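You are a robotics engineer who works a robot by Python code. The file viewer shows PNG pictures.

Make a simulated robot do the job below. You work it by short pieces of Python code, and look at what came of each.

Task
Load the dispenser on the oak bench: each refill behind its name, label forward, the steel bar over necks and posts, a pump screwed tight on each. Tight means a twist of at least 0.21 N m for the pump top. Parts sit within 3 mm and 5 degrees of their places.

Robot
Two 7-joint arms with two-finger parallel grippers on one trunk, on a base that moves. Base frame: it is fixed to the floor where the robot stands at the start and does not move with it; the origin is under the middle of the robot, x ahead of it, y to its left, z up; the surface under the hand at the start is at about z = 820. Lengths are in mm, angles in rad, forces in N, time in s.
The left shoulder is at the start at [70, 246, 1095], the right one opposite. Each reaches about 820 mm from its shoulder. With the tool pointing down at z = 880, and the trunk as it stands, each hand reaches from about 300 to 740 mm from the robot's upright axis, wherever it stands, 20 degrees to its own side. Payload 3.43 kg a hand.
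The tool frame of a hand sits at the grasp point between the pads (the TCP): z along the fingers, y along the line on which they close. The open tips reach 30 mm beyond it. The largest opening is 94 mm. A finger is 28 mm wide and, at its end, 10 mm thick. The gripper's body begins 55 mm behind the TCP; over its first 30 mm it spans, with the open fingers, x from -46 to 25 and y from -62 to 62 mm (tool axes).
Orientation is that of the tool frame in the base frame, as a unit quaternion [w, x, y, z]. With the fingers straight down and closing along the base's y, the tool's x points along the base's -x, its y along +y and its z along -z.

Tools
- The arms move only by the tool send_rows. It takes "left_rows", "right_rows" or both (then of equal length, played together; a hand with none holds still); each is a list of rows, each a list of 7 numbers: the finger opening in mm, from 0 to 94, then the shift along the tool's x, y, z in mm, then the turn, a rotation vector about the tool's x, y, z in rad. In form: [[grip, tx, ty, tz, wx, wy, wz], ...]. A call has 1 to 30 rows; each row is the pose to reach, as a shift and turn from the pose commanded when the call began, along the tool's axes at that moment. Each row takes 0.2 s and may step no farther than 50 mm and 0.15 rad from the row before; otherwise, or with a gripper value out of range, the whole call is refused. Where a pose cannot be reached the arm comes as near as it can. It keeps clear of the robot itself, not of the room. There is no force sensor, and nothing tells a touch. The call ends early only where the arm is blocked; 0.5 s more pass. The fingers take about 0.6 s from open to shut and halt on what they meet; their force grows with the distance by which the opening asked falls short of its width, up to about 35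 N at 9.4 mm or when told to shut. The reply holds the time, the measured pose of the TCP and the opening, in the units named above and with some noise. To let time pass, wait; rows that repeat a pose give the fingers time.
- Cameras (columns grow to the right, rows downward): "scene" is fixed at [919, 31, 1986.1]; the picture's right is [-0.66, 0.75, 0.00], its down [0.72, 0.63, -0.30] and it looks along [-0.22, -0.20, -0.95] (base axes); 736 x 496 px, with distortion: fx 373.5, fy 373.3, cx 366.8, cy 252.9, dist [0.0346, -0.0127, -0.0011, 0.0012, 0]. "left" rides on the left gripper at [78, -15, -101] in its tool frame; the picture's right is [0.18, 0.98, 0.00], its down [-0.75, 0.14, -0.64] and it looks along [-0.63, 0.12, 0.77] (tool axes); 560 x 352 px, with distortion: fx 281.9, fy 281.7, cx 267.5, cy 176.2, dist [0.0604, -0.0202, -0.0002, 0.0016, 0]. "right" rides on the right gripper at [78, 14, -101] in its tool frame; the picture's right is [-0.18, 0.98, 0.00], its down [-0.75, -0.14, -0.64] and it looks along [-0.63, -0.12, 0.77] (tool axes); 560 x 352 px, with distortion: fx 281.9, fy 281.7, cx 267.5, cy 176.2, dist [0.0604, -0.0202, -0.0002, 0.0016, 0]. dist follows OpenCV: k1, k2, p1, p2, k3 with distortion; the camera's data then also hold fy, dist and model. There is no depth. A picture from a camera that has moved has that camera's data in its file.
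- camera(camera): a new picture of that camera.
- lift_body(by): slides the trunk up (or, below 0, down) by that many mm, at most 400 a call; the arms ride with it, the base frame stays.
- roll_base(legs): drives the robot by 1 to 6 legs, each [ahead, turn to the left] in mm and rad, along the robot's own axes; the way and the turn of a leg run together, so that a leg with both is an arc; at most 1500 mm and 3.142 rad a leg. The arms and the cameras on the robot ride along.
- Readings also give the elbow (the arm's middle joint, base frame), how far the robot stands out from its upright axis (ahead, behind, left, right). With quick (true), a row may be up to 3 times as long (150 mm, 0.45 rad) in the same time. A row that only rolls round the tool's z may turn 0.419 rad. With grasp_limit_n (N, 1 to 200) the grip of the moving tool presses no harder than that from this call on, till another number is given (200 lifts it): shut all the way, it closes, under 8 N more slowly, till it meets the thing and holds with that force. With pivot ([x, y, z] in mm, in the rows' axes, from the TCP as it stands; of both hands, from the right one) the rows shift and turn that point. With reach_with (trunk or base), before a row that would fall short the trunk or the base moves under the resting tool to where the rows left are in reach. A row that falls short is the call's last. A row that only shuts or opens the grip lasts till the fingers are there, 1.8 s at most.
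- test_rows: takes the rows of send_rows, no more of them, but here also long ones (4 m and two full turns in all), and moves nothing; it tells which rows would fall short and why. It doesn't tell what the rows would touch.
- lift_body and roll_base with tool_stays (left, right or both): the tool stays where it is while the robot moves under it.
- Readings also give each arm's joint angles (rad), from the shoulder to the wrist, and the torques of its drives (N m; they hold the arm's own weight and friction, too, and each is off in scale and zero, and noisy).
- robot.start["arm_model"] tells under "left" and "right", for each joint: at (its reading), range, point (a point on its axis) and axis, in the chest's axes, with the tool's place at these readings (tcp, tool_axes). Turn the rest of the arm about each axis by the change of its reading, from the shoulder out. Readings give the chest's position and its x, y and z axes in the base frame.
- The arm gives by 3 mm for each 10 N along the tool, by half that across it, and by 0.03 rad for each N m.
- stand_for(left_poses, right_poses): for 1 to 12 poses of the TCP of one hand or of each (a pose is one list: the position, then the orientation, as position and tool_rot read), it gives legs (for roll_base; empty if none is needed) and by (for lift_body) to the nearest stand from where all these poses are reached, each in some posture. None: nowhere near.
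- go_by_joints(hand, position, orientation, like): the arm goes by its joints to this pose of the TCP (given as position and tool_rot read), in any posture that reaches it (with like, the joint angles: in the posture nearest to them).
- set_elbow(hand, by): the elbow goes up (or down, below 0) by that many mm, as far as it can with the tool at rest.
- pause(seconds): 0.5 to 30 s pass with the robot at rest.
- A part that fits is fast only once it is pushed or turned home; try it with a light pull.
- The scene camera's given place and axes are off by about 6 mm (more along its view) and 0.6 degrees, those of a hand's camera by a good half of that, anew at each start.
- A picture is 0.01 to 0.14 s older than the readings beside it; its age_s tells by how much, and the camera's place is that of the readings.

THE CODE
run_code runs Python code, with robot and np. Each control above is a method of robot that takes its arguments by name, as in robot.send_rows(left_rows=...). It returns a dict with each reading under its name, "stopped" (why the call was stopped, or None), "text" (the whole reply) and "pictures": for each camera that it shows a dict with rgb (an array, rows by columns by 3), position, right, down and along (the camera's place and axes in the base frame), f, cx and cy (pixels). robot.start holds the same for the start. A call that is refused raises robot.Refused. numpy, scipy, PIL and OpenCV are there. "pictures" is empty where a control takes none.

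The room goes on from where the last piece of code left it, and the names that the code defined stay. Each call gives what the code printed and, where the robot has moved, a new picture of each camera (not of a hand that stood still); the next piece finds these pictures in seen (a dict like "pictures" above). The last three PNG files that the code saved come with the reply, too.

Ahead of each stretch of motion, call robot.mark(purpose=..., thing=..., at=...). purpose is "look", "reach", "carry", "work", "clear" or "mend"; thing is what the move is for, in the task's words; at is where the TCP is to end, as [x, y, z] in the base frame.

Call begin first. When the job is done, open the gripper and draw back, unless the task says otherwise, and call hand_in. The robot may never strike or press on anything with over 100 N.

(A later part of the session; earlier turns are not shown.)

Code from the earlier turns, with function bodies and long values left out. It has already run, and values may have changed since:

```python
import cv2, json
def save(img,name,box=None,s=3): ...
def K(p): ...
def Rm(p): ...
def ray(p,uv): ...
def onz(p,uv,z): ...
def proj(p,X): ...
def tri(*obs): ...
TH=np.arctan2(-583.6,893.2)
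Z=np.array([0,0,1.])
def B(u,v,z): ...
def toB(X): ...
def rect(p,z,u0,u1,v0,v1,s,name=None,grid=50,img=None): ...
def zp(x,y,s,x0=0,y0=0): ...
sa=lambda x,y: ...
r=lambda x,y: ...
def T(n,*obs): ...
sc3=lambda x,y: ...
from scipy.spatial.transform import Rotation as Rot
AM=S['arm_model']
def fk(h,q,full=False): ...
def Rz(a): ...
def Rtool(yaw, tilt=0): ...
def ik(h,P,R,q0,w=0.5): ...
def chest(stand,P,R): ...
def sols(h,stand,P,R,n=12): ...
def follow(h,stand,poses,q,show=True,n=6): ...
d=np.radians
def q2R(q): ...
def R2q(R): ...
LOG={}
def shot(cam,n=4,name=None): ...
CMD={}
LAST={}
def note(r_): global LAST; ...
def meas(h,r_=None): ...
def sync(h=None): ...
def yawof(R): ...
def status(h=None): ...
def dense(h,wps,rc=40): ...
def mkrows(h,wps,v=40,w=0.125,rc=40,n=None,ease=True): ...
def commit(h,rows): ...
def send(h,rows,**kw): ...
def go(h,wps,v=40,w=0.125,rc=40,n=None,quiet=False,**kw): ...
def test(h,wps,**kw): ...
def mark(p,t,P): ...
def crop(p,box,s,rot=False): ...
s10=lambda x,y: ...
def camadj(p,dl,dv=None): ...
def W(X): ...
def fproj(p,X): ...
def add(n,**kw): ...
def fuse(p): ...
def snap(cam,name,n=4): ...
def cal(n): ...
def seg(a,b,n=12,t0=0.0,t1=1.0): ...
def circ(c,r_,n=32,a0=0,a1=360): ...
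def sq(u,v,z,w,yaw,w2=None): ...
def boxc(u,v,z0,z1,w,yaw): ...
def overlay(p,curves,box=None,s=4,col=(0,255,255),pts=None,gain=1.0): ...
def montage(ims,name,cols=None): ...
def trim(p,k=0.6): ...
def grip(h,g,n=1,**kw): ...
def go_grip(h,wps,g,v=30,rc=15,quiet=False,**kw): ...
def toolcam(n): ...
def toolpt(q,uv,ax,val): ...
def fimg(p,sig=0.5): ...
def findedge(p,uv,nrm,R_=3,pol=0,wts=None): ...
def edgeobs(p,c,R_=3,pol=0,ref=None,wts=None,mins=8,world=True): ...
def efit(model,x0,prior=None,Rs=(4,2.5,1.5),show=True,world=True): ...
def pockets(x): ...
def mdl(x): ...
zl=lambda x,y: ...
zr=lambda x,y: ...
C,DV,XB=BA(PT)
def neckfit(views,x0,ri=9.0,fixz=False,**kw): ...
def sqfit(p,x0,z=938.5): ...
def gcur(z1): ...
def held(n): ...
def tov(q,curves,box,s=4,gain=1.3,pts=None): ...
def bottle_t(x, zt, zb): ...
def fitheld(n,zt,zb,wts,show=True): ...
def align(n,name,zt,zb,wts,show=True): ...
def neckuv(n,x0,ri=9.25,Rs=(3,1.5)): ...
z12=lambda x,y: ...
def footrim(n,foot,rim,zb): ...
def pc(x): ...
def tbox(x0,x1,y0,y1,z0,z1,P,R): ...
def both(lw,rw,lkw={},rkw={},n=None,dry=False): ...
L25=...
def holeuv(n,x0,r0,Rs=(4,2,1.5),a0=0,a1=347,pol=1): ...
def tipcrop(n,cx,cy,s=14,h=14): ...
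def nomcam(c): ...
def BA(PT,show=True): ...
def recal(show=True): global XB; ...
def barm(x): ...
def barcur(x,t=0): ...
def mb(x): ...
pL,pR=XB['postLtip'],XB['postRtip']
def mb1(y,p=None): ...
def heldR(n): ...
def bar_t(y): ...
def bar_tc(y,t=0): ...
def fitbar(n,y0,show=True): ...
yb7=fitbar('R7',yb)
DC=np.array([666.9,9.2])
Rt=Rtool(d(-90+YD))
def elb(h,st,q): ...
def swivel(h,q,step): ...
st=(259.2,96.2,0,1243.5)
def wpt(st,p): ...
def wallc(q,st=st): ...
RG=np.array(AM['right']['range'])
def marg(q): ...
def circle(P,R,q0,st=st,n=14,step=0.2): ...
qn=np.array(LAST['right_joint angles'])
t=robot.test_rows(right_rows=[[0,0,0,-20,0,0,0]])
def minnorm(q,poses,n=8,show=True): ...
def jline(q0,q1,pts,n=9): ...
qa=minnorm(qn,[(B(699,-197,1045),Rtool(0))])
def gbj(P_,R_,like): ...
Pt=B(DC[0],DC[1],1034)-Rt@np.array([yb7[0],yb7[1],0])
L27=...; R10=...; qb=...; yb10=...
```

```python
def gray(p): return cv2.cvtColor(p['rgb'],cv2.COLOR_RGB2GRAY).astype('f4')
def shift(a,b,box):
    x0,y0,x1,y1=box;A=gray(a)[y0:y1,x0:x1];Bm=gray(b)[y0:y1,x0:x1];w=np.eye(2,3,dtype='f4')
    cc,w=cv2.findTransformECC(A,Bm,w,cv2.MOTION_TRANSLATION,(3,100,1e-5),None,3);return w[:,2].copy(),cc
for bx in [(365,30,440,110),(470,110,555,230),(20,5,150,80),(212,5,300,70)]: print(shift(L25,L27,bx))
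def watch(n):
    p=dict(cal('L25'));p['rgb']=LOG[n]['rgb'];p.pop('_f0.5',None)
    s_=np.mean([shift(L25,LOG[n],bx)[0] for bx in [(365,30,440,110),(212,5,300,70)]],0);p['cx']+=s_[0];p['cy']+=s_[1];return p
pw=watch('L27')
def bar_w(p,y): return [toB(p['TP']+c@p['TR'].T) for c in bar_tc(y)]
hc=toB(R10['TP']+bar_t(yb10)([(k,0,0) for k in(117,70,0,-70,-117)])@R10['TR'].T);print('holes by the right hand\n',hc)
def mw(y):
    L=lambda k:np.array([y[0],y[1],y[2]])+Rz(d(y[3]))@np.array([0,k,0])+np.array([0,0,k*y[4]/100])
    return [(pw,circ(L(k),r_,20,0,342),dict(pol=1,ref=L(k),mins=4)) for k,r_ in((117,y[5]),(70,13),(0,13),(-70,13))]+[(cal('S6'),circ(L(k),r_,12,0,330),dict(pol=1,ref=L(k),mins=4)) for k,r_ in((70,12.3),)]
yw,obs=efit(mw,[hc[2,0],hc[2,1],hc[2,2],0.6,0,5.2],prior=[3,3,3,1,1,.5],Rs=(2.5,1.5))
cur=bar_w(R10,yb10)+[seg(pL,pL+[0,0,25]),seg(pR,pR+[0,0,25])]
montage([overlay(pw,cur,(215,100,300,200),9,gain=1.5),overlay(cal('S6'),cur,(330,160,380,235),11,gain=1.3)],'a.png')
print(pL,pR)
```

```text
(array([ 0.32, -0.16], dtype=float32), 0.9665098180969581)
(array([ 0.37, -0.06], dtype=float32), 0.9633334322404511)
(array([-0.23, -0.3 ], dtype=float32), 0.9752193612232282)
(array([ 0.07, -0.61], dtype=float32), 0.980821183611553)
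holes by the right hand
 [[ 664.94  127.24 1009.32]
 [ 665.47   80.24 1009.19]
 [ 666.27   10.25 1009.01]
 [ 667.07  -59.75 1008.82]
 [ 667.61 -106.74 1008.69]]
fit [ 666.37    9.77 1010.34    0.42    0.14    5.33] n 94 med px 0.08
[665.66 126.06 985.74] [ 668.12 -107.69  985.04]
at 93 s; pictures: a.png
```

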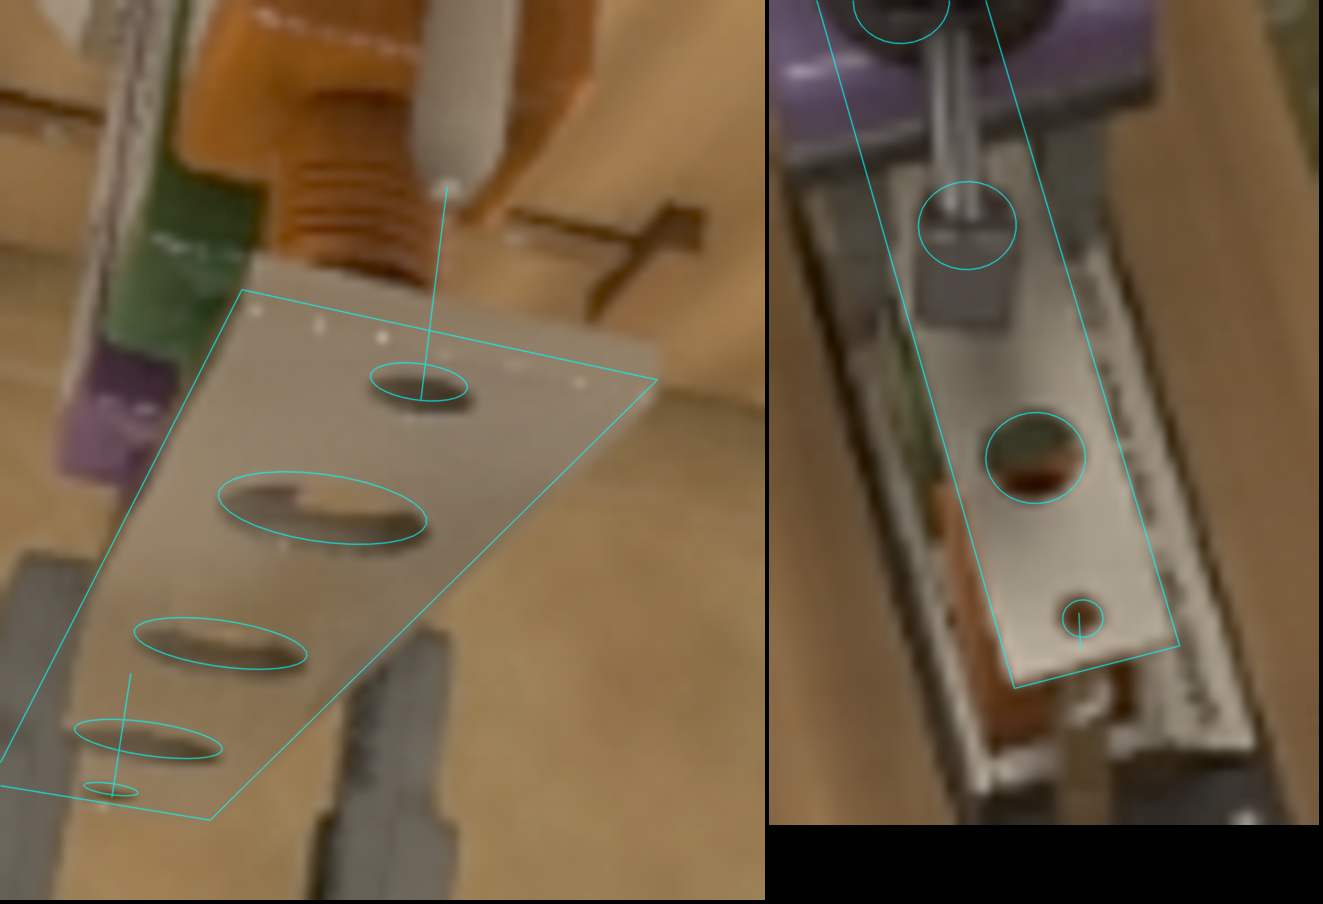

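```python
P=CMD['right'][0]
mark('carry','steel bar',B(666.9,10.5,988))
go('right',[(P+B(0.7,-0.8,-12),None),(P+B(0.8,-0.8,-29.5),None)],v=9,rc=3)
R11=snap('right','R11');print(toB(R11['TP']));L28=snap('left','L28')
yb11=fitbar('R11',yb10)
montage([crop(R11,(170,0,380,240),3.5),crop(L28,(205,85,305,205),7,True)],'a.png')
```

```text
right t 94.0 uvz [ 668.32   11.18 1003.  ] yaw -89.5 zax [0.05 0.1 ] dP [ 0.67  1.5  -1.5 ] dR(deg) [ 0.1  -0.05 -0.05] grip 43.6
   q [2.566, -0.136, 0.417, 2.046, -0.07, -0.611, 2.34] tau [12.14, 3.68, 0.19, -5.08, -0.58, 0.6, -0.1] elbow [ 510.  -99. 1470.]
[ 668.15   11.98 1003.42]
fit [-1.21 -0.03 24.3   0.02 -0.27  0.19] n 86 med px 0.12
at 94 s; pictures: scene, right, a.png
```

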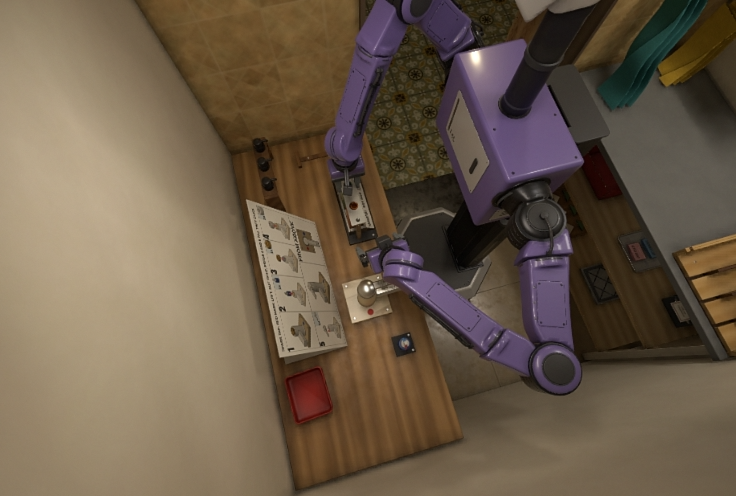

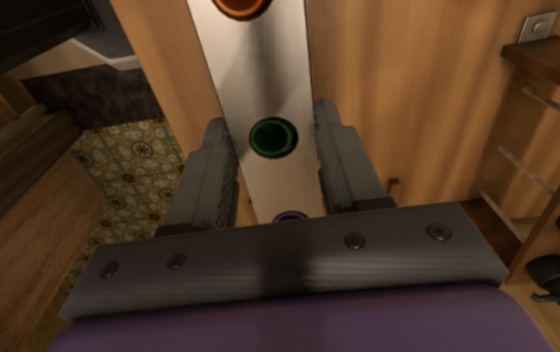

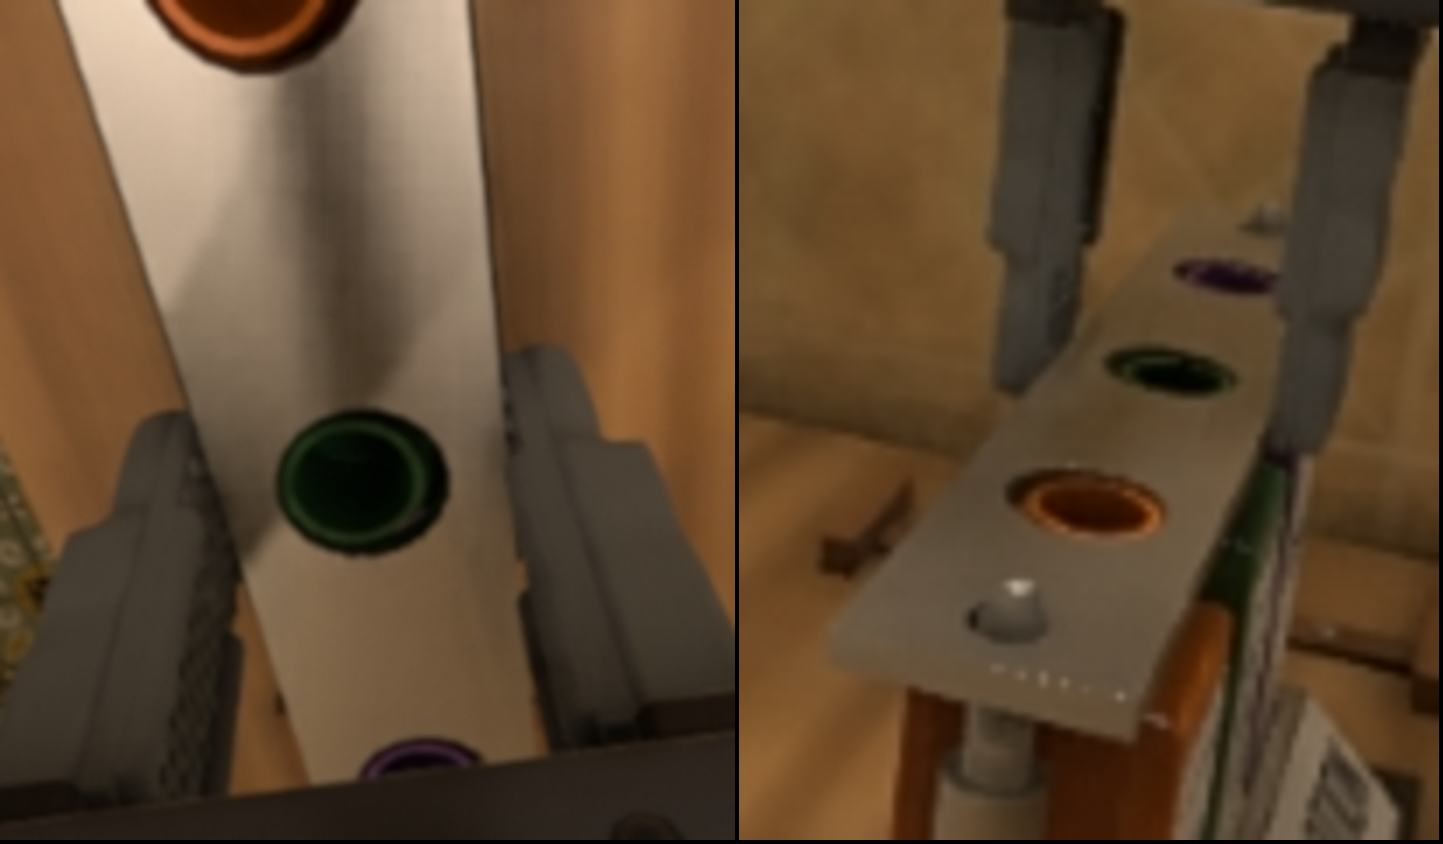

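```python
P=CMD['right'][0]
mark('carry','steel bar',B(667,10.8,987))
go_grip('right',[(P+B(-1.0,-0.8,-5),None),(P+B(-1.4,-1.0,-16.5),None)],62,v=8,rc=2)
R12=snap('right','R12');print(toB(R12['TP']));L29=snap('left','L29');S7=snap('scene','S7');DV['S7']=DV['S0']
pw=watch('L29')
def mw2(y):
    L=lambda k:np.array([y[0],y[1],y[2]])+Rz(d(y[3]))@np.array([0,k,0])+np.array([0,0,k*y[4]/100])
    return [circ(L(k),r_) for k,r_ in((117,5.3),(70,13),(0,13),(-70,13))]+[seg(L(-131)+[s*22,0,0],L(131)+[s*22+1.4*0,0,0]) for s in(1,-1)]
montage([crop(R12,(170,0,380,240),3.5),overlay(pw,mw2([666.9,9.2,962,0.6,0]),(205,65,305,185),7).rotate(180)],'a.png')
```

```text
right t 95.3 uvz [665.59   9.15 987.4 ] yaw -89.4 zax [ 0.09 -0.31] dP [-0.67  0.47 -0.6 ] dR(deg) [-0.31 -0.09  0.05] grip 61.5
   q [2.529, -0.168, 0.403, 2.04, -0.082, -0.565, 2.332] tau [11.39, 2.96, 0.69, -3.77, -0.16, 0.06, 0.03] elbow [ 513.  -88. 1457.]
[666.45  10.41 987.19]
at 95 s; pictures: scene, right, a.png
```

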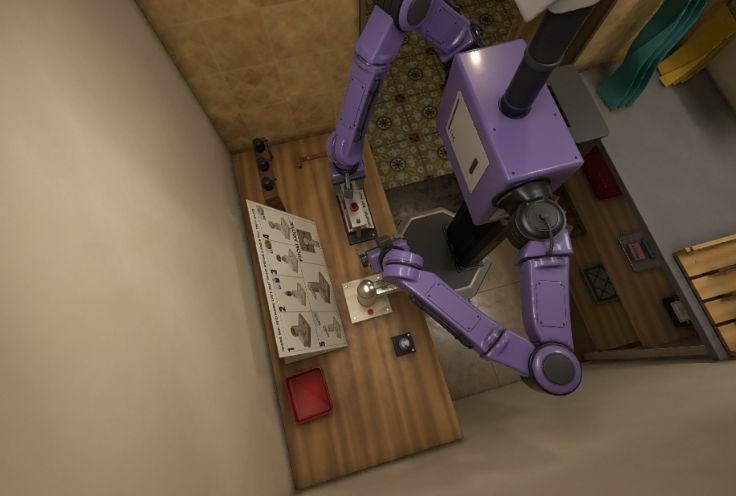

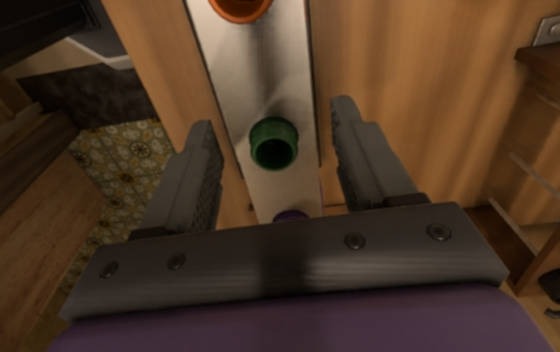

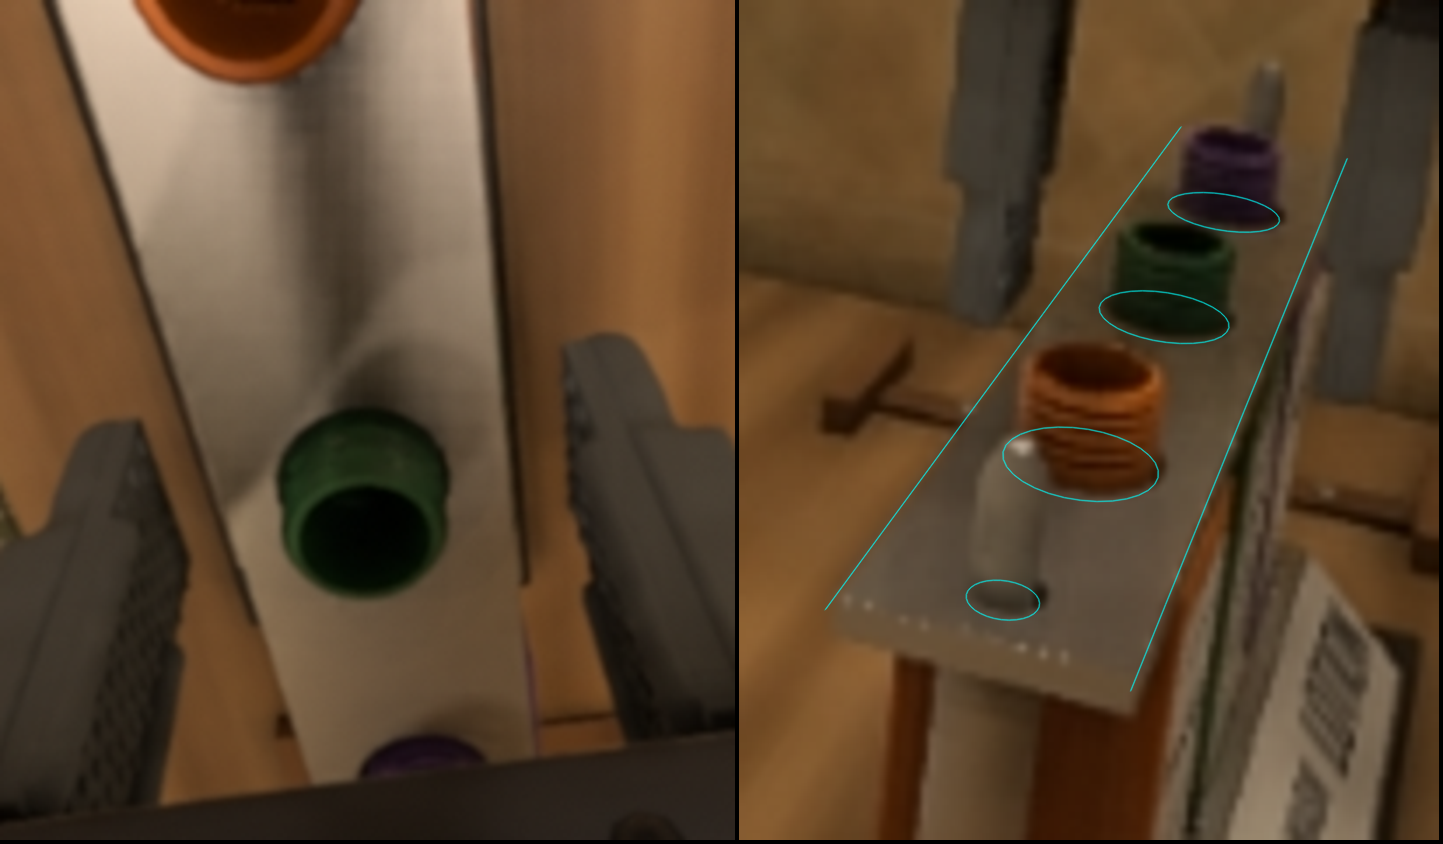

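```python
for n in ('L22','L23','L24','R10','R11','R3','R1','R2','L3','L25'): pass
T2=lambda n,*o:print(n,*[np.round(x,1) for x in (toB(tri(*[(cal(v),uv) for v,uv in o])[0]),)],tri(*[(cal(v),uv) for v,uv in o])[1])
T2('mid tube tip',('L22',r(1112,393)),('L24',r(1170,451)),('R10',r(1207,333)),('R3',r(764,194)),('R2',r(306,321)),('R1',r(216,440)))
T2('near tube tip',('L22',r(1213,259)),('L24',r(1290,310)),('R3',r(862,171)),('R0',r(607,512)))
T2('far tube tip',('L22',r(1035,496)),('L24',r(1075,556)),('R10',r(1172,443)),('R3',r(668,211)),('R2',r(209,290)),('R1',r(90,408)))
T2('mid top',('L22',r(1338,648)),('R3',r(787,287)),('R2',r(219,428)),('R1',r(68,625)),('S0',sa(252,309)))
T2('far top',('R10',r(1366,668)),('R3',r(665,307)),('R2',r(92,398)),('L3',r(198,268)),('S0',sa(222,190)))
T2('mid nozzle end',('L22',r(1228,625)),('R10',r(1350,552)),('S0',sa(310,297)))
def pump(u,v,z0=963,z1=982,z2=1003,rc=17,rh=12,zt=845):
    return [circ((u,v,z0),rc),circ((u,v,z1),rc),circ((u,v,z1),rh),circ((u,v,z2),rh),seg((u,v,zt),(u,v,z0))]
montage([overlay(cal('L22'),[circ((0,0,0),1)],(465,195,560,285),8,gain=2.2),overlay(cal('R10'),[circ((0,0,0),1)],(490,170,560,290),7,gain=2.2)],'a.png')
```

```text
mid tube tip [ 903.7 -137.9  834.6] [array([0.7, 0.5]), array([-1.8, -0.8]), array([ 1.2, -0.7]), array([-0.3, -0.8]), array([-0. ,  0.1]), array([-0.4,  0.7])]
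near tube tip [902.3 -68.5 835.6] [array([0.7, 1. ]), array([-0.8, -0.5]), array([0.2, 0.1]), array([ 0.1, -0.3])]
far tube tip [ 903.4 -207.5  835.3] [array([0.4, 0.5]), array([-0.4, -0.4]), array([-0.7, -1.1]), array([-0.1, -0.4]), array([-0. ,  0.3]), array([-0.9,  0.5])]
mid top [ 903.  -138.2  974.6] [array([-5.2,  0.5]), array([-0.1, -0.6]), array([0.9, 1.1]), array([1.4, 0.5]), array([-0.3, -0.2])]
far top [ 904.4 -209.8  974.2] [array([0.5, 0.6]), array([-0.5,  0.5]), array([0.7, 0.1]), array([ 0.2, -0.5]), array([0., 0.])]
mid nozzle end [ 873.4 -138.9  969.9] [array([0.9, 0.5]), array([-1.7,  0.4]), array([-0.1,  0.2])]
at 95 s; pictures: a.png
```

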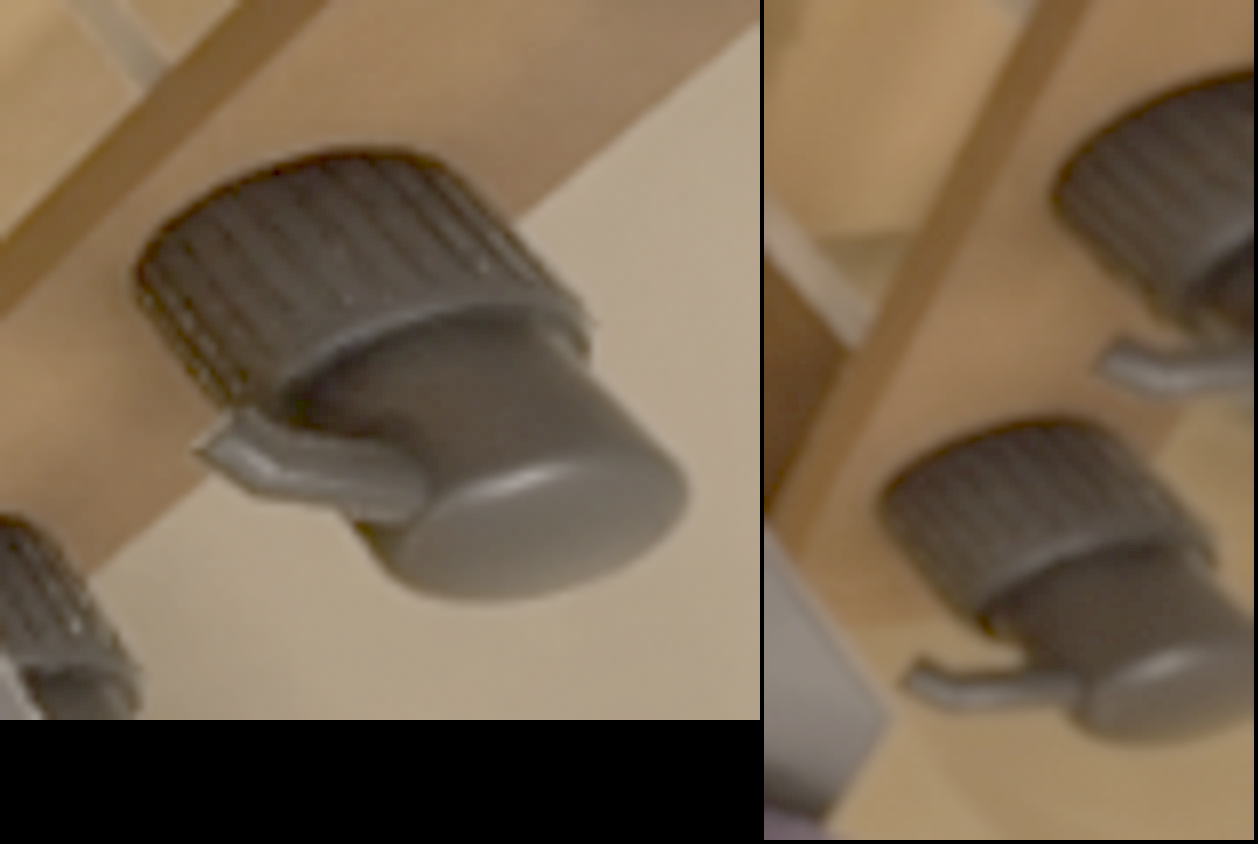

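```python
def pump(u,v,z0=939,z1=957,z2=976,rc=16,rh=11.5,zt=835):
    return [circ((u,v,z0),rc),circ((u,v,z1),rc),circ((u,v,z2),rh),seg((u,v,zt),(u,v,z0))]
cur=pump(903.3,-138.3)+pump(903.8,-208.3)+pump(902.6,-68.4)
montage([overlay(cal('L22'),cur,(465,195,560,285),7,gain=2.2),overlay(cal('R10'),cur,(490,170,560,290),6,gain=2.2),overlay(cal('R1'),cur,(0,205,80,270),8,gain=2.2),overlay(cal('R3'),cur,(245,85,385,140),7,gain=2.2)],'a.png',2)
overlay(cal('L25'),cur,(300,120,355,205),10,gain=2.2).rotate(180).save('b.png')
```

```text
at 95 s; pictures: a.png, b.png
```

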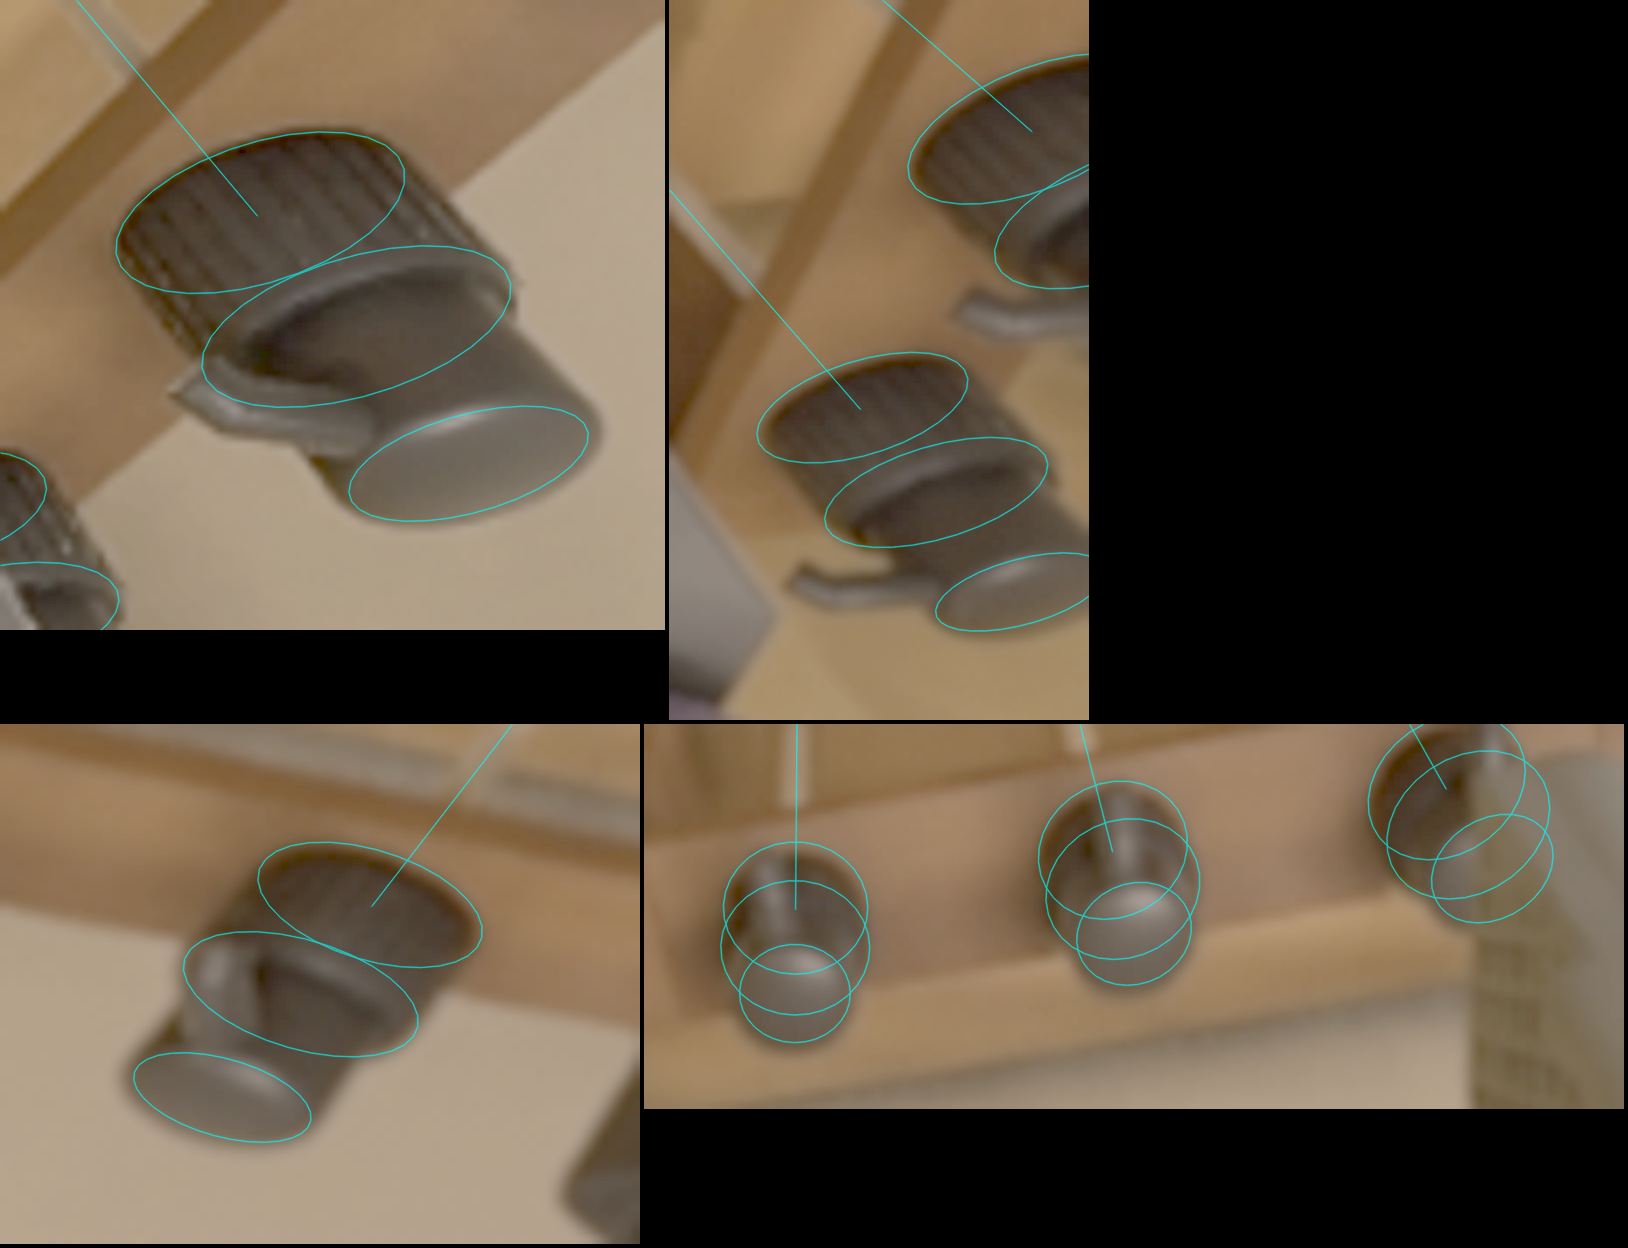

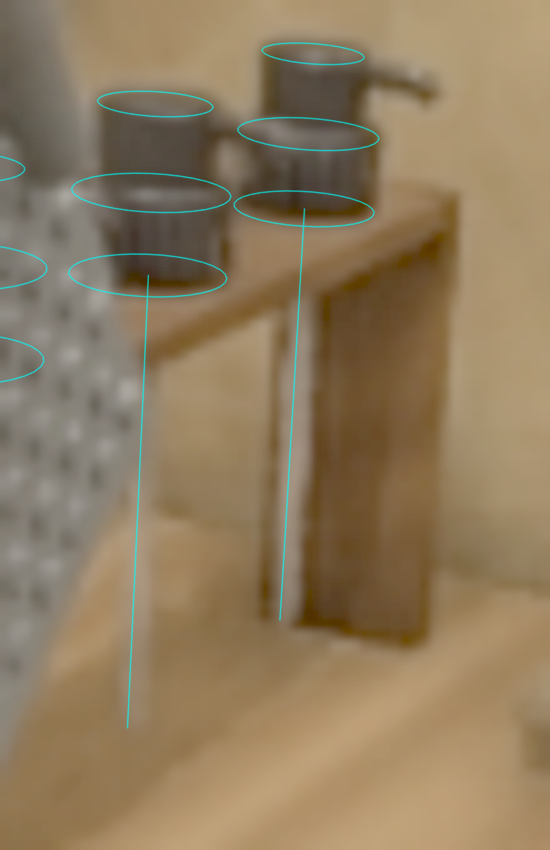

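```python
PUMP={'near':(903.3,-68.4),'mid':(903.7,-138.3),'far':(904.2,-208.3)}
NK0={'SHAMPOO':(666.2,79.1),'BODY WASH':(666.9,9.2),'LOTION':(667.6,-60.7)}
qn=np.array(LAST['right_joint angles'])
for k,(u,v) in PUMP.items():
    print('to',k)
    qh=minnorm(qn,[(B(667,10,1035),Rt),(B(u,v,1040),Rtool(0)),(B(u,v,973),Rtool(0))])
    qu=minnorm(qh,[(B(u,v,1105),Rtool(0))])
    for nm,(a,b) in NK0.items():
        print('  ',nm,end=' ');q2=minnorm(qu,[(B(a,b,1128),Rtool(d(90))),(B(a,b,1128),Rtool(d(170)))])
for nm,(a,b) in NK0.items():
    print(nm)
    q0=np.array([2.75,0.1,0.5,2.05,0,-1.1,-2.2])
    for qq in circle(B(a,b,1126),Rtool(d(180)),q0,step=0.2,n=4):
        print('  ',qq,np.round(elb('right',st,qq)),'wall %.0f marg %.2f'%(wallc(qq),marg(qq).min()),end=' -> ');minnorm(qq,[(B(a,b,996),Rtool(d(180)))])
```

```text
to near
minnorm end [ 1.83  0.16  0.63  0.92 -0.37 -1.3   0.79] [ 614. -178. 1295.] least margin 0.24 wall 106
minnorm end [ 2.06  0.18  0.67  0.95 -0.23 -1.57  0.88] [ 595. -185. 1357.] least margin 0.56 wall 112
   SHAMPOO minnorm end [ 1.99  0.43  1.38  1.89 -0.68 -1.74 -1.03] [ 583. -245. 1349.] least margin 0.62 wall 52
   BODY WASH minnorm end [ 2.06  0.66  1.3   2.03 -0.68 -1.73 -1.14] [ 551. -304. 1352.] least margin 0.48 wall 0
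   LOTION minnorm end [ 2.15  0.88  1.19  2.12 -0.68 -1.75 -1.27] [ 508. -355. 1347.] least margin 0.39 wall 6
to mid
minnorm end [ 1.86  0.29  0.6   0.97 -0.4  -1.28  0.68] [ 607. -217. 1299.] least margin 0.24 wall 71
minnorm end [ 2.09  0.31  0.63  1.   -0.26 -1.56  0.78] [ 585. -223. 1361.] least margin 0.70 wall 74
   SHAMPOO minnorm end [ 2.    0.43  1.36  1.89 -0.68 -1.72 -1.04] [ 582. -244. 1353.] least margin 0.62 wall 51
   BODY WASH minnorm end [ 2.07  0.65  1.28  2.03 -0.68 -1.72 -1.15] [ 550. -303. 1355.] least margin 0.48 wall 0
   LOTION minnorm end [ 2.17  0.87  1.17  2.12 -0.68 -1.73 -1.28] [ 507. -354. 1351.] least margin 0.39 wall 7
to far
minnorm end [ 1.85  0.4   0.57  0.94 -0.39 -1.3   0.56] [ 598. -248. 1295.] least margin 0.24 wall 41
minnorm end [ 2.09  0.42  0.59  0.97 -0.27 -1.57  0.66] [ 577. -253. 1356.] least margin 0.81 wall 43
   SHAMPOO minnorm end [ 2.02  0.43  1.35  1.89 -0.67 -1.71 -1.05] [ 581. -243. 1356.] least margin 0.62 wall 27
   BODY WASH minnorm end [ 2.09  0.65  1.27  2.03 -0.68 -1.7  -1.16] [ 549. -303. 1358.] least margin 0.48 wall 0
   LOTION minnorm end [ 2.19  0.87  1.15  2.12 -0.68 -1.72 -1.29] [ 506. -353. 1354.] least margin 0.39 wall 1
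SHAMPOO
   [ 2.92 -0.32  0.5   1.9   0.49 -1.05 -2.42] [ 415.  -45. 1501.] wall 250 marg 0.05 -> minnorm end [ 2.56 -0.35  0.49  1.91  0.16 -0.66 -2.37] [ 498.  -37. 1452.] least margin 0.05 wall 235
   [ 2.9  -0.3   0.51  1.9   0.46 -1.05 -2.4 ] [ 418.  -50. 1502.] wall 249 marg 0.06 -> minnorm end [ 2.56 -0.35  0.49  1.91  0.16 -0.66 -2.37] [ 498.  -37. 1452.] least margin 0.05 wall 235
   [ 2.86 -0.22  0.55  1.9   0.32 -1.04 -2.3 ] [ 432.  -71. 1504.] wall 240 marg 0.11 -> minnorm end [ 2.56 -0.35  0.49  1.91  0.16 -0.66 -2.37] [ 498.  -37. 1452.] least margin 0.05 wall 235
   [ 2.8  -0.14  0.6   1.9   0.18 -1.04 -2.19] [ 446.  -92. 1504.] wall 222 marg 0.16 -> minnorm end [ 2.54 -0.31  0.51  1.91  0.06 -0.66 -2.29] [ 505.  -48. 1452.] least margin 0.09 wall 223
   [ 2.75 -0.07  0.65  1.9   0.05 -1.06 -2.08] [ 461. -112. 1500.] wall 198 marg 0.22 -> minnorm end [ 2.49 -0.24  0.55  1.91 -0.1  -0.68 -2.16] [ 517.  -66. 1450.] least margin 0.16 wall 201
   [ 2.69  0.    0.7   1.9  -0.07 -1.09 -1.97] [ 476. -132. 1494.] wall 174 marg 0.28 -> minnorm end [ 2.45 -0.17  0.59  1.91 -0.26 -0.71 -2.03] [ 529.  -84. 1445.] least margin 0.23 wall 177
   [ 2.63  0.08  0.76  1.9  -0.19 -1.13 -1.87] [ 491. -152. 1486.] wall 151 marg 0.34 -> minnorm end [ 2.4  -0.1   0.63  1.91 -0.41 -0.75 -1.9 ] [ 541. -105. 1438.] least margin 0.31 wall 154
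   [ 2.56  0.15  0.83  1.9  -0.29 -1.18 -1.76] [ 506. -170. 1474.] wall 129 marg 0.41 -> minnorm end [ 2.33 -0.02  0.69  1.91 -0.56 -0.82 -1.77] [ 554. -127. 1427.] least margin 0.39 wall 132
   [ 2.48  0.21  0.9   1.9  -0.39 -1.25 -1.66] [ 521. -188. 1459.] wall 110 marg 0.49 -> minnorm end [ 2.26  0.07  0.76  1.91 -0.69 -0.91 -1.64] [ 567. -150. 1411.] least margin 0.47 wall 113
BODY WASH
   [ 2.92 -0.14  0.41  2.04  0.31 -0.99 -2.47] [ 419.  -98. 1515.] wall 227 marg 0.05 -> minnorm end [ 2.6  -0.27  0.36  2.05  0.21 -0.58 -2.6 ] [ 496.  -63. 1466.] least margin 0.08 wall 224
   [ 2.89 -0.09  0.44  2.04  0.23 -0.99 -2.41] [ 426. -112. 1516.] wall 213 marg 0.07 -> minnorm end [ 2.58 -0.23  0.38  2.05  0.11 -0.58 -2.52] [ 501.  -74. 1466.] least margin 0.11 wall 213
   [ 2.85 -0.    0.48  2.04  0.09 -1.   -2.3 ] [ 437. -135. 1514.] wall 188 marg 0.11 -> minnorm end [ 2.55 -0.16  0.41  2.05 -0.05 -0.59 -2.39] [ 509.  -92. 1465.] least margin 0.15 wall 188
   [ 2.81  0.08  0.53  2.04 -0.03 -1.02 -2.18] [ 448. -158. 1509.] wall 163 marg 0.16 -> minnorm end [ 2.52 -0.09  0.44  2.05 -0.21 -0.61 -2.25] [ 518. -111. 1462.] least margin 0.19 wall 163
   [ 2.76  0.16  0.58  2.04 -0.15 -1.06 -2.07] [ 460. -180. 1502.] wall 137 marg 0.21 -> minnorm end [ 2.48 -0.02  0.48  2.05 -0.37 -0.65 -2.11] [ 527. -132. 1456.] least margin 0.24 wall 137
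   [ 2.7   0.24  0.64  2.04 -0.26 -1.11 -1.96] [ 473. -201. 1491.] wall 112 marg 0.27 -> minnorm end [ 2.44  0.07  0.52  2.05 -0.52 -0.7  -1.97] [ 536. -155. 1448.] least margin 0.30 wall 112
   [ 2.63  0.32  0.71  2.04 -0.35 -1.17 -1.85] [ 485. -222. 1478.] wall 88 marg 0.33 -> minnorm end [ 2.38  0.16  0.58  2.05 -0.66 -0.78 -1.84] [ 546. -180. 1436.] least margin 0.36 wall 88
   [ 2.56  0.39  0.78  2.03 -0.44 -1.24 -1.75] [ 498. -241. 1462.] wall 65 marg 0.41 -> minnorm end [ 2.31  0.25  0.65  2.05 -0.78 -0.88 -1.72] [ 555. -206. 1419.] least margin 0.43 wall 65
LOTION
   [ 2.92  0.08  0.31  2.13  0.07 -0.97 -2.46] [ 421. -164. 1519.] wall 166 marg 0.05 -> minnorm end [ 2.58 -0.04  0.26  2.14 -0.1  -0.53 -2.56] [ 507. -130. 1473.] least margin 0.09 wall 163
   [ 2.9   0.13  0.33  2.13  0.   -0.98 -2.41] [ 425. -177. 1517.] wall 156 marg 0.07 -> minnorm end [ 2.57 -0.01  0.27  2.14 -0.18 -0.54 -2.48] [ 510. -140. 1472.] least margin 0.10 wall 152
   [ 2.87  0.21  0.38  2.13 -0.12 -1.02 -2.29] [ 433. -201. 1511.] wall 133 marg 0.10 -> minnorm end [ 2.55  0.07  0.31  2.14 -0.34 -0.57 -2.34] [ 514. -160. 1468.] least margin 0.13 wall 128
   [ 2.83  0.3   0.43  2.13 -0.23 -1.06 -2.18] [ 441. -225. 1502.] wall 112 marg 0.14 -> minnorm end [ 2.52  0.15  0.34  2.14 -0.49 -0.62 -2.2 ] [ 519. -183. 1461.] least margin 0.17 wall 104
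   [ 2.78  0.39  0.49  2.13 -0.33 -1.12 -2.06] [ 450. -249. 1489.] wall 90 marg 0.19 -> minnorm end [ 2.48  0.24  0.39  2.14 -0.64 -0.69 -2.06] [ 524. -209. 1451.] least margin 0.22 wall 79
   [ 2.72  0.48  0.55  2.13 -0.42 -1.19 -1.96] [ 459. -271. 1474.] wall 70 marg 0.24 -> minnorm end [ 2.43  0.35  0.45  2.14 -0.77 -0.79 -1.92] [ 529. -236. 1436.] least margin 0.27 wall 53
   [ 2.66  0.57  0.63  2.13 -0.49 -1.27 -1.86] [ 468. -291. 1457.] wall 52 marg 0.31 -> minnorm end [ 2.37  0.46  0.53  2.14 -0.88 -0.9  -1.81] [ 533. -264. 1417.] least margin 0.34 wall 28
at 95 s; pictures: none, as the robot has not moved
```

```python
def safe(wps,mw=80,mm=0.11):
    q=np.array(LAST['right_joint angles']);p0,r0=fk('right',q);m_=9;wc=999;R_=CMD['right'][1]
    for w_ in wps:
        if len(w_)>1 and w_[1] is not None: R_=w_[1]
        p,r_=chest(st,w_[0],R_);rv=Rot.from_matrix(r_@r0.T).as_rotvec()
        for s in np.linspace(0,1,9)[1:]:
            q,e=ik('right',p0+(p-p0)*s,Rot.from_rotvec(rv*s).as_matrix()@r0,q,1.0);m_=min(m_,marg(q).min(),3.0-abs(q[6]));wc=min(wc,wallc(q))
        p0,r0=p,r_
    print('plan: end',q,'margin %.2f wall %.0f'%(m_,wc))
    assert m_>mm and wc>mw,'unsafe'
trim(R12,0.6)
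u,v=PUMP['near'];Pt=B(u,v,1018)
wps=[(B(667,10,1042),None,60),(B(u,v,1045),Rtool(0),52),(Pt,None,50)]
safe(wps)
mark('reach','pump',Pt)
go('right',wps,rc=[30,25],v=36)
R13=snap('right','R13');print(toB(R13['TP']),'wall',wallc(np.array(LAST['right_joint angles'])));L30=snap('left','L30');S8=snap('scene','S8');DV['S8']=DV['S0']
def pump(u,v,z0=940,z1=958.5,z2=976.5,rc=16,rh=12.3,zt=835):
    return [circ((u,v,z0),rc),circ((u,v,z1),rc),circ((u,v,z2),rh),seg((u,v,zt),(u,v,z0))]
overlay(cal('R13'),sum([pump(*x) for x in PUMP.values()],[]),(90,0,380,200),4.5,gain=1.9).save('a.png')
```

```text
plan: end [ 1.92  0.17  0.64  0.96 -0.34 -1.38  0.82] margin 0.24 wall 106
right t 99.2 uvz [ 902.43  -68.32 1018.5 ] yaw 0.0 zax [0.11 0.03] dP [-0.87  0.08  0.5 ] dR(deg) [ 0.03 -0.11  0.02] grip 50.6
   q [1.909, 0.188, 0.668, 0.965, -0.368, -1.381, 0.838] tau [18.66, 0.72, 4.21, -4.43, -0.22, 0.09, 0.01] elbow [ 610. -186. 1320.]
[ 902.82  -68.16 1018.48] wall 110.94691948061023
at 99 s; pictures: scene, right, a.png
```

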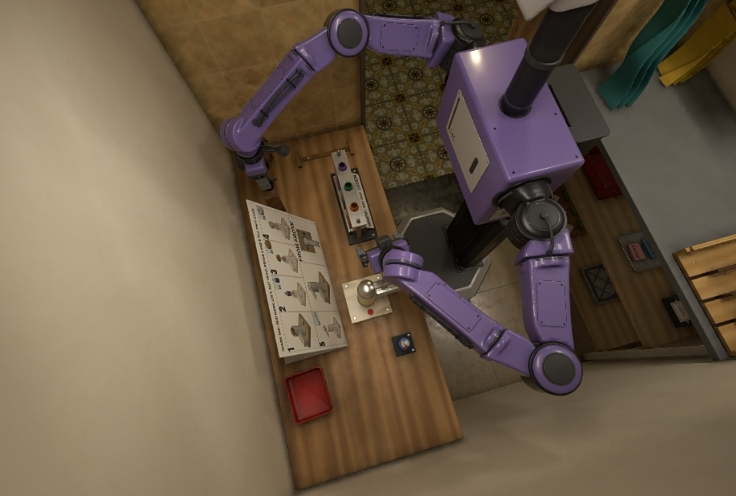

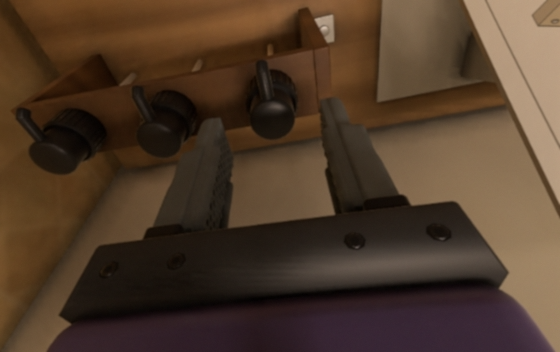

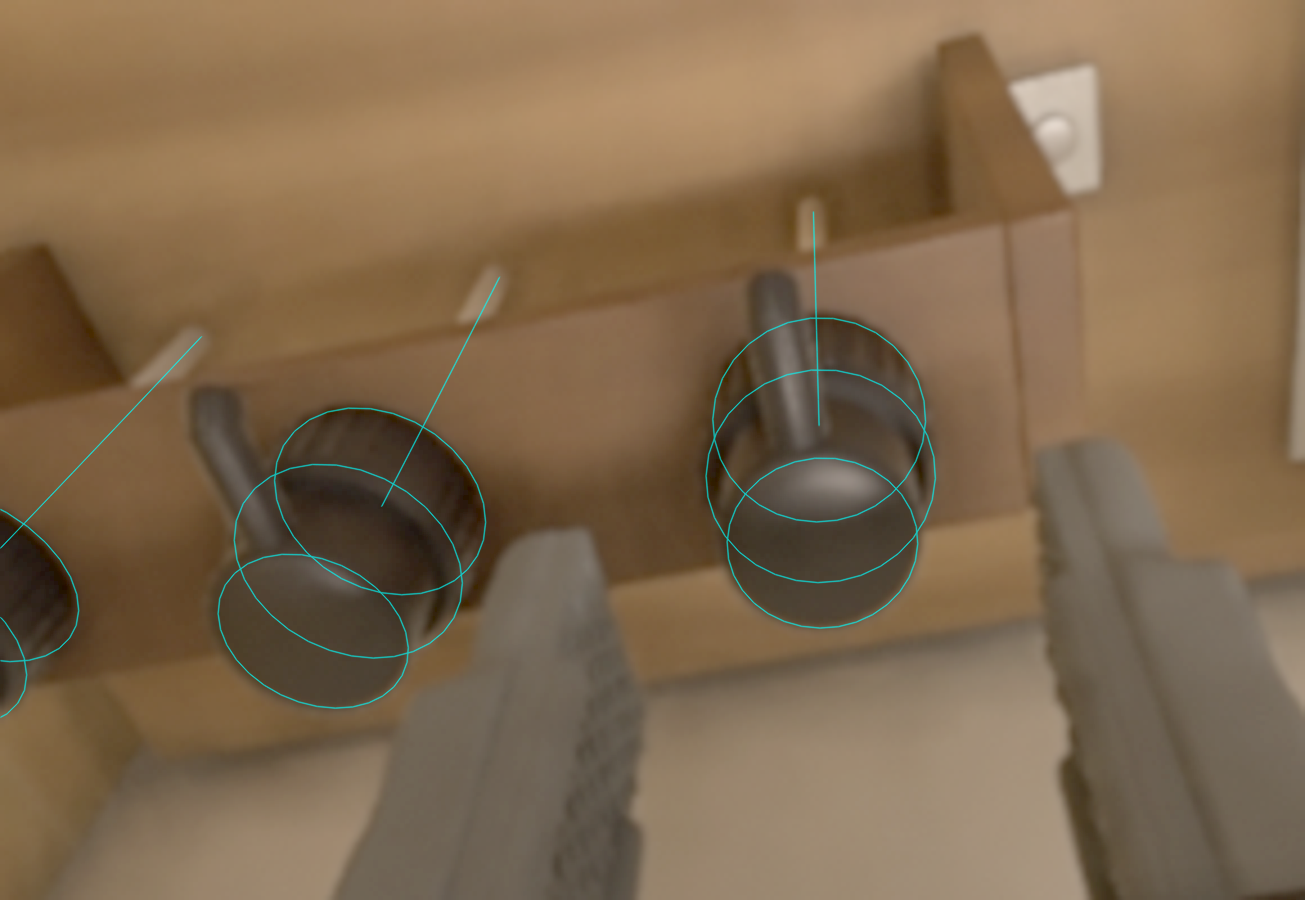

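```python
trim(R13,0.8)
Pg=B(903.4,-68.6,974)
mark('reach','pump',Pg)
go_grip('right',[(Pg+22*Z,None,48),(Pg,None,46)],0,v=18,rc=8)
R14=snap('right','R14');print(toB(R14['TP']))
def pump_t(y,zb):
    # y: x,y of the collar's foot, lean dx,dy per 100 mm; zb: tool z of the collar's foot
    c=lambda h:np.array([y[0]+y[2]*h/100,y[1]+y[3]*h/100,zb+h])
    return c
def pump_tc(y,zb):
    c=pump_t(y,zb);return [circ(c(0),16),circ(c(-18.5),16),circ(c(-36.5),12.3),seg(c(0),c(105))]
pt=R14['TR'].T@(B(903.3,-68.5,940)-R14['TP']);print(pt)
tov(heldR('R14'),pump_tc([pt[0],pt[1],0,0],pt[2]),(200,30,350,225),5,1.9).save('a.png')
```

```text
right t 101.3 uvz [903.74 -70.69 973.5 ] yaw -0.2 zax [-0.03  0.11] dP [ 0.34 -2.09 -0.5 ] dR(deg) [ 0.14  0.07 -0.18] grip 32.1
   q [1.819, 0.162, 0.646, 0.909, -0.387, -1.312, 0.796] tau [19.13, 0.01, 4.19, -4.77, -0.12, -0.03, 0.02] elbow [ 617. -179. 1292.]
[904.19 -69.48 973.41]
[ 0.83  0.91 33.41]
at 101 s; pictures: scene, right, a.png
```

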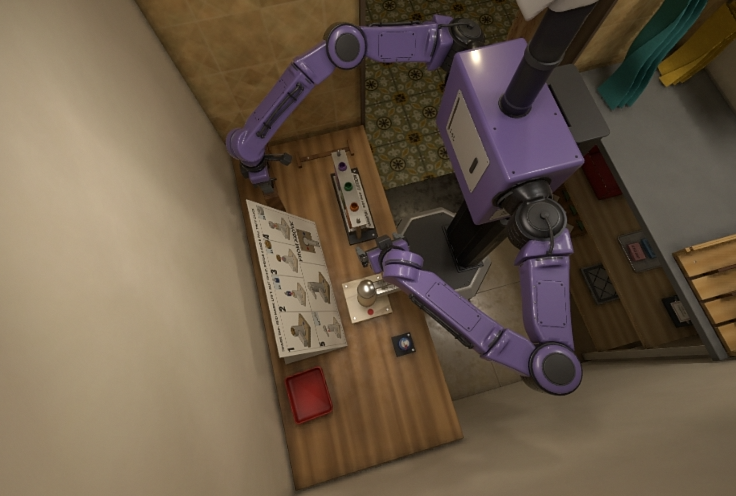

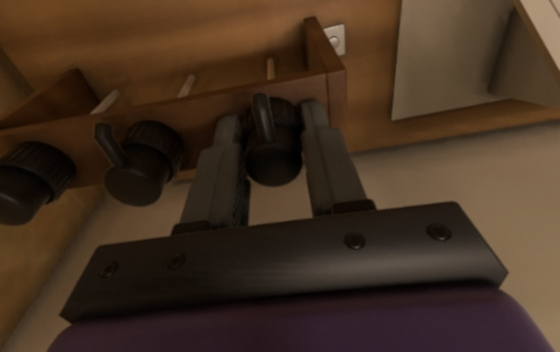

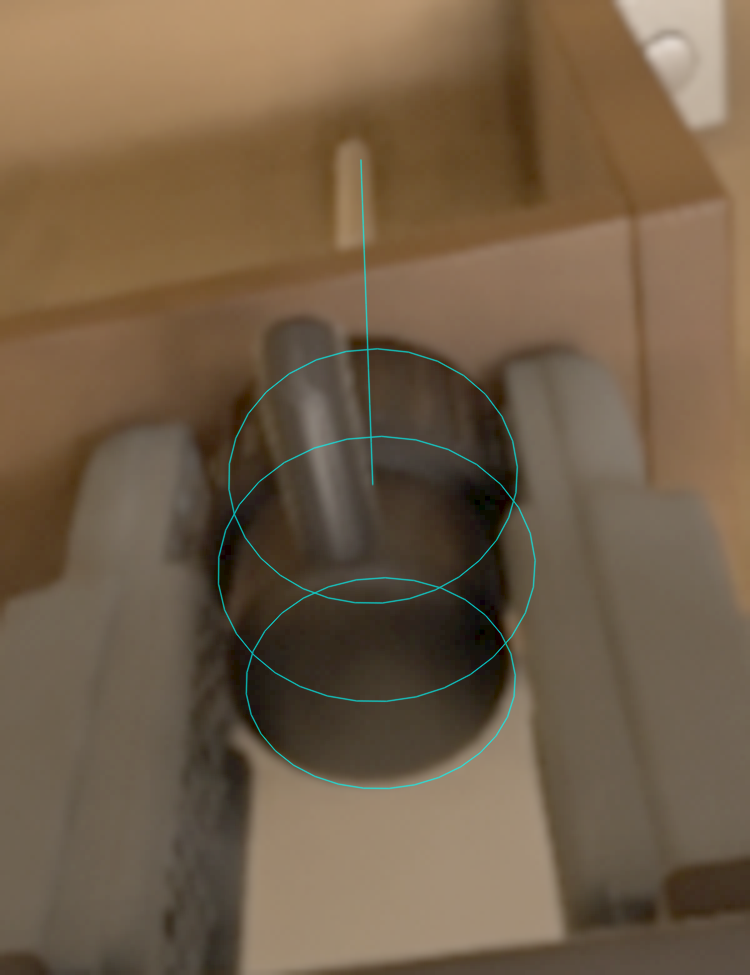

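```python
wps=[(CMD['right'][0]+B(-0.6,0.6,150),None)]
safe(wps)
mark('carry','pump',wps[0][0])
go('right',wps,v=26)
R15=snap('right','R15');print(toB(R15['TP']))
def fitpump(n,y0,zb=33.4,show=True,tube=True):
    q=heldR(n)
    def m(y):
        c=pump_t(y,y[4]);out=[(q,circ(c(-35.6),12.6,14,115,245),dict(ref=c(-35.6),pol=1,mins=5))]
        if tube:
            for s in(1,-1): out.append((q,seg(c(45),c(100),10)+[0,s*y[5],0],dict(ref=c(70),mins=3)))
            out.append((q,circ(c(105),y[5],3,-20,20),dict(ref=c(90),mins=3)))
        return out
    return efit(m,list(y0)+[zb,2.5],prior=[5,5,3,3,0.4,0.4],Rs=(3,2,1.5),world=False,show=show)
yp,obs=fitpump('R15',[1.8,0,0,0])
tov(heldR('R15'),pump_tc(yp,yp[4]),(200,30,350,225),5,1.9,pts=np.concatenate([t[ok] for t,n_,ok in obs])).save('a.png')
S9=snap('scene','S9');crop(S9,(210,60,310,200),7).save('b.png')
```

```text
plan: end [ 2.08  0.19  0.7   0.94 -0.22 -1.62  0.91] margin 0.57 wall 110
right t 103.3 uvz [ 904.44  -67.36 1122.8 ] yaw -0.2 zax [-0.03  0.11] dP [ 1.64  0.64 -1.2 ] dR(deg) [ 0.14  0.07 -0.18] grip 32.1
   q [2.077, 0.187, 0.688, 0.934, -0.209, -1.618, 0.899] tau [17.99, 0.15, 4.34, -5.36, -0.04, -0.1, 0.07] elbow [ 594. -183. 1362.]
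[ 904.28  -67.51 1122.78]
fit [ 1.15 -0.09 -0.05 -0.   33.35  2.74] n 43 med px 0.05
at 103 s; pictures: scene, right, a.png, b.png
```

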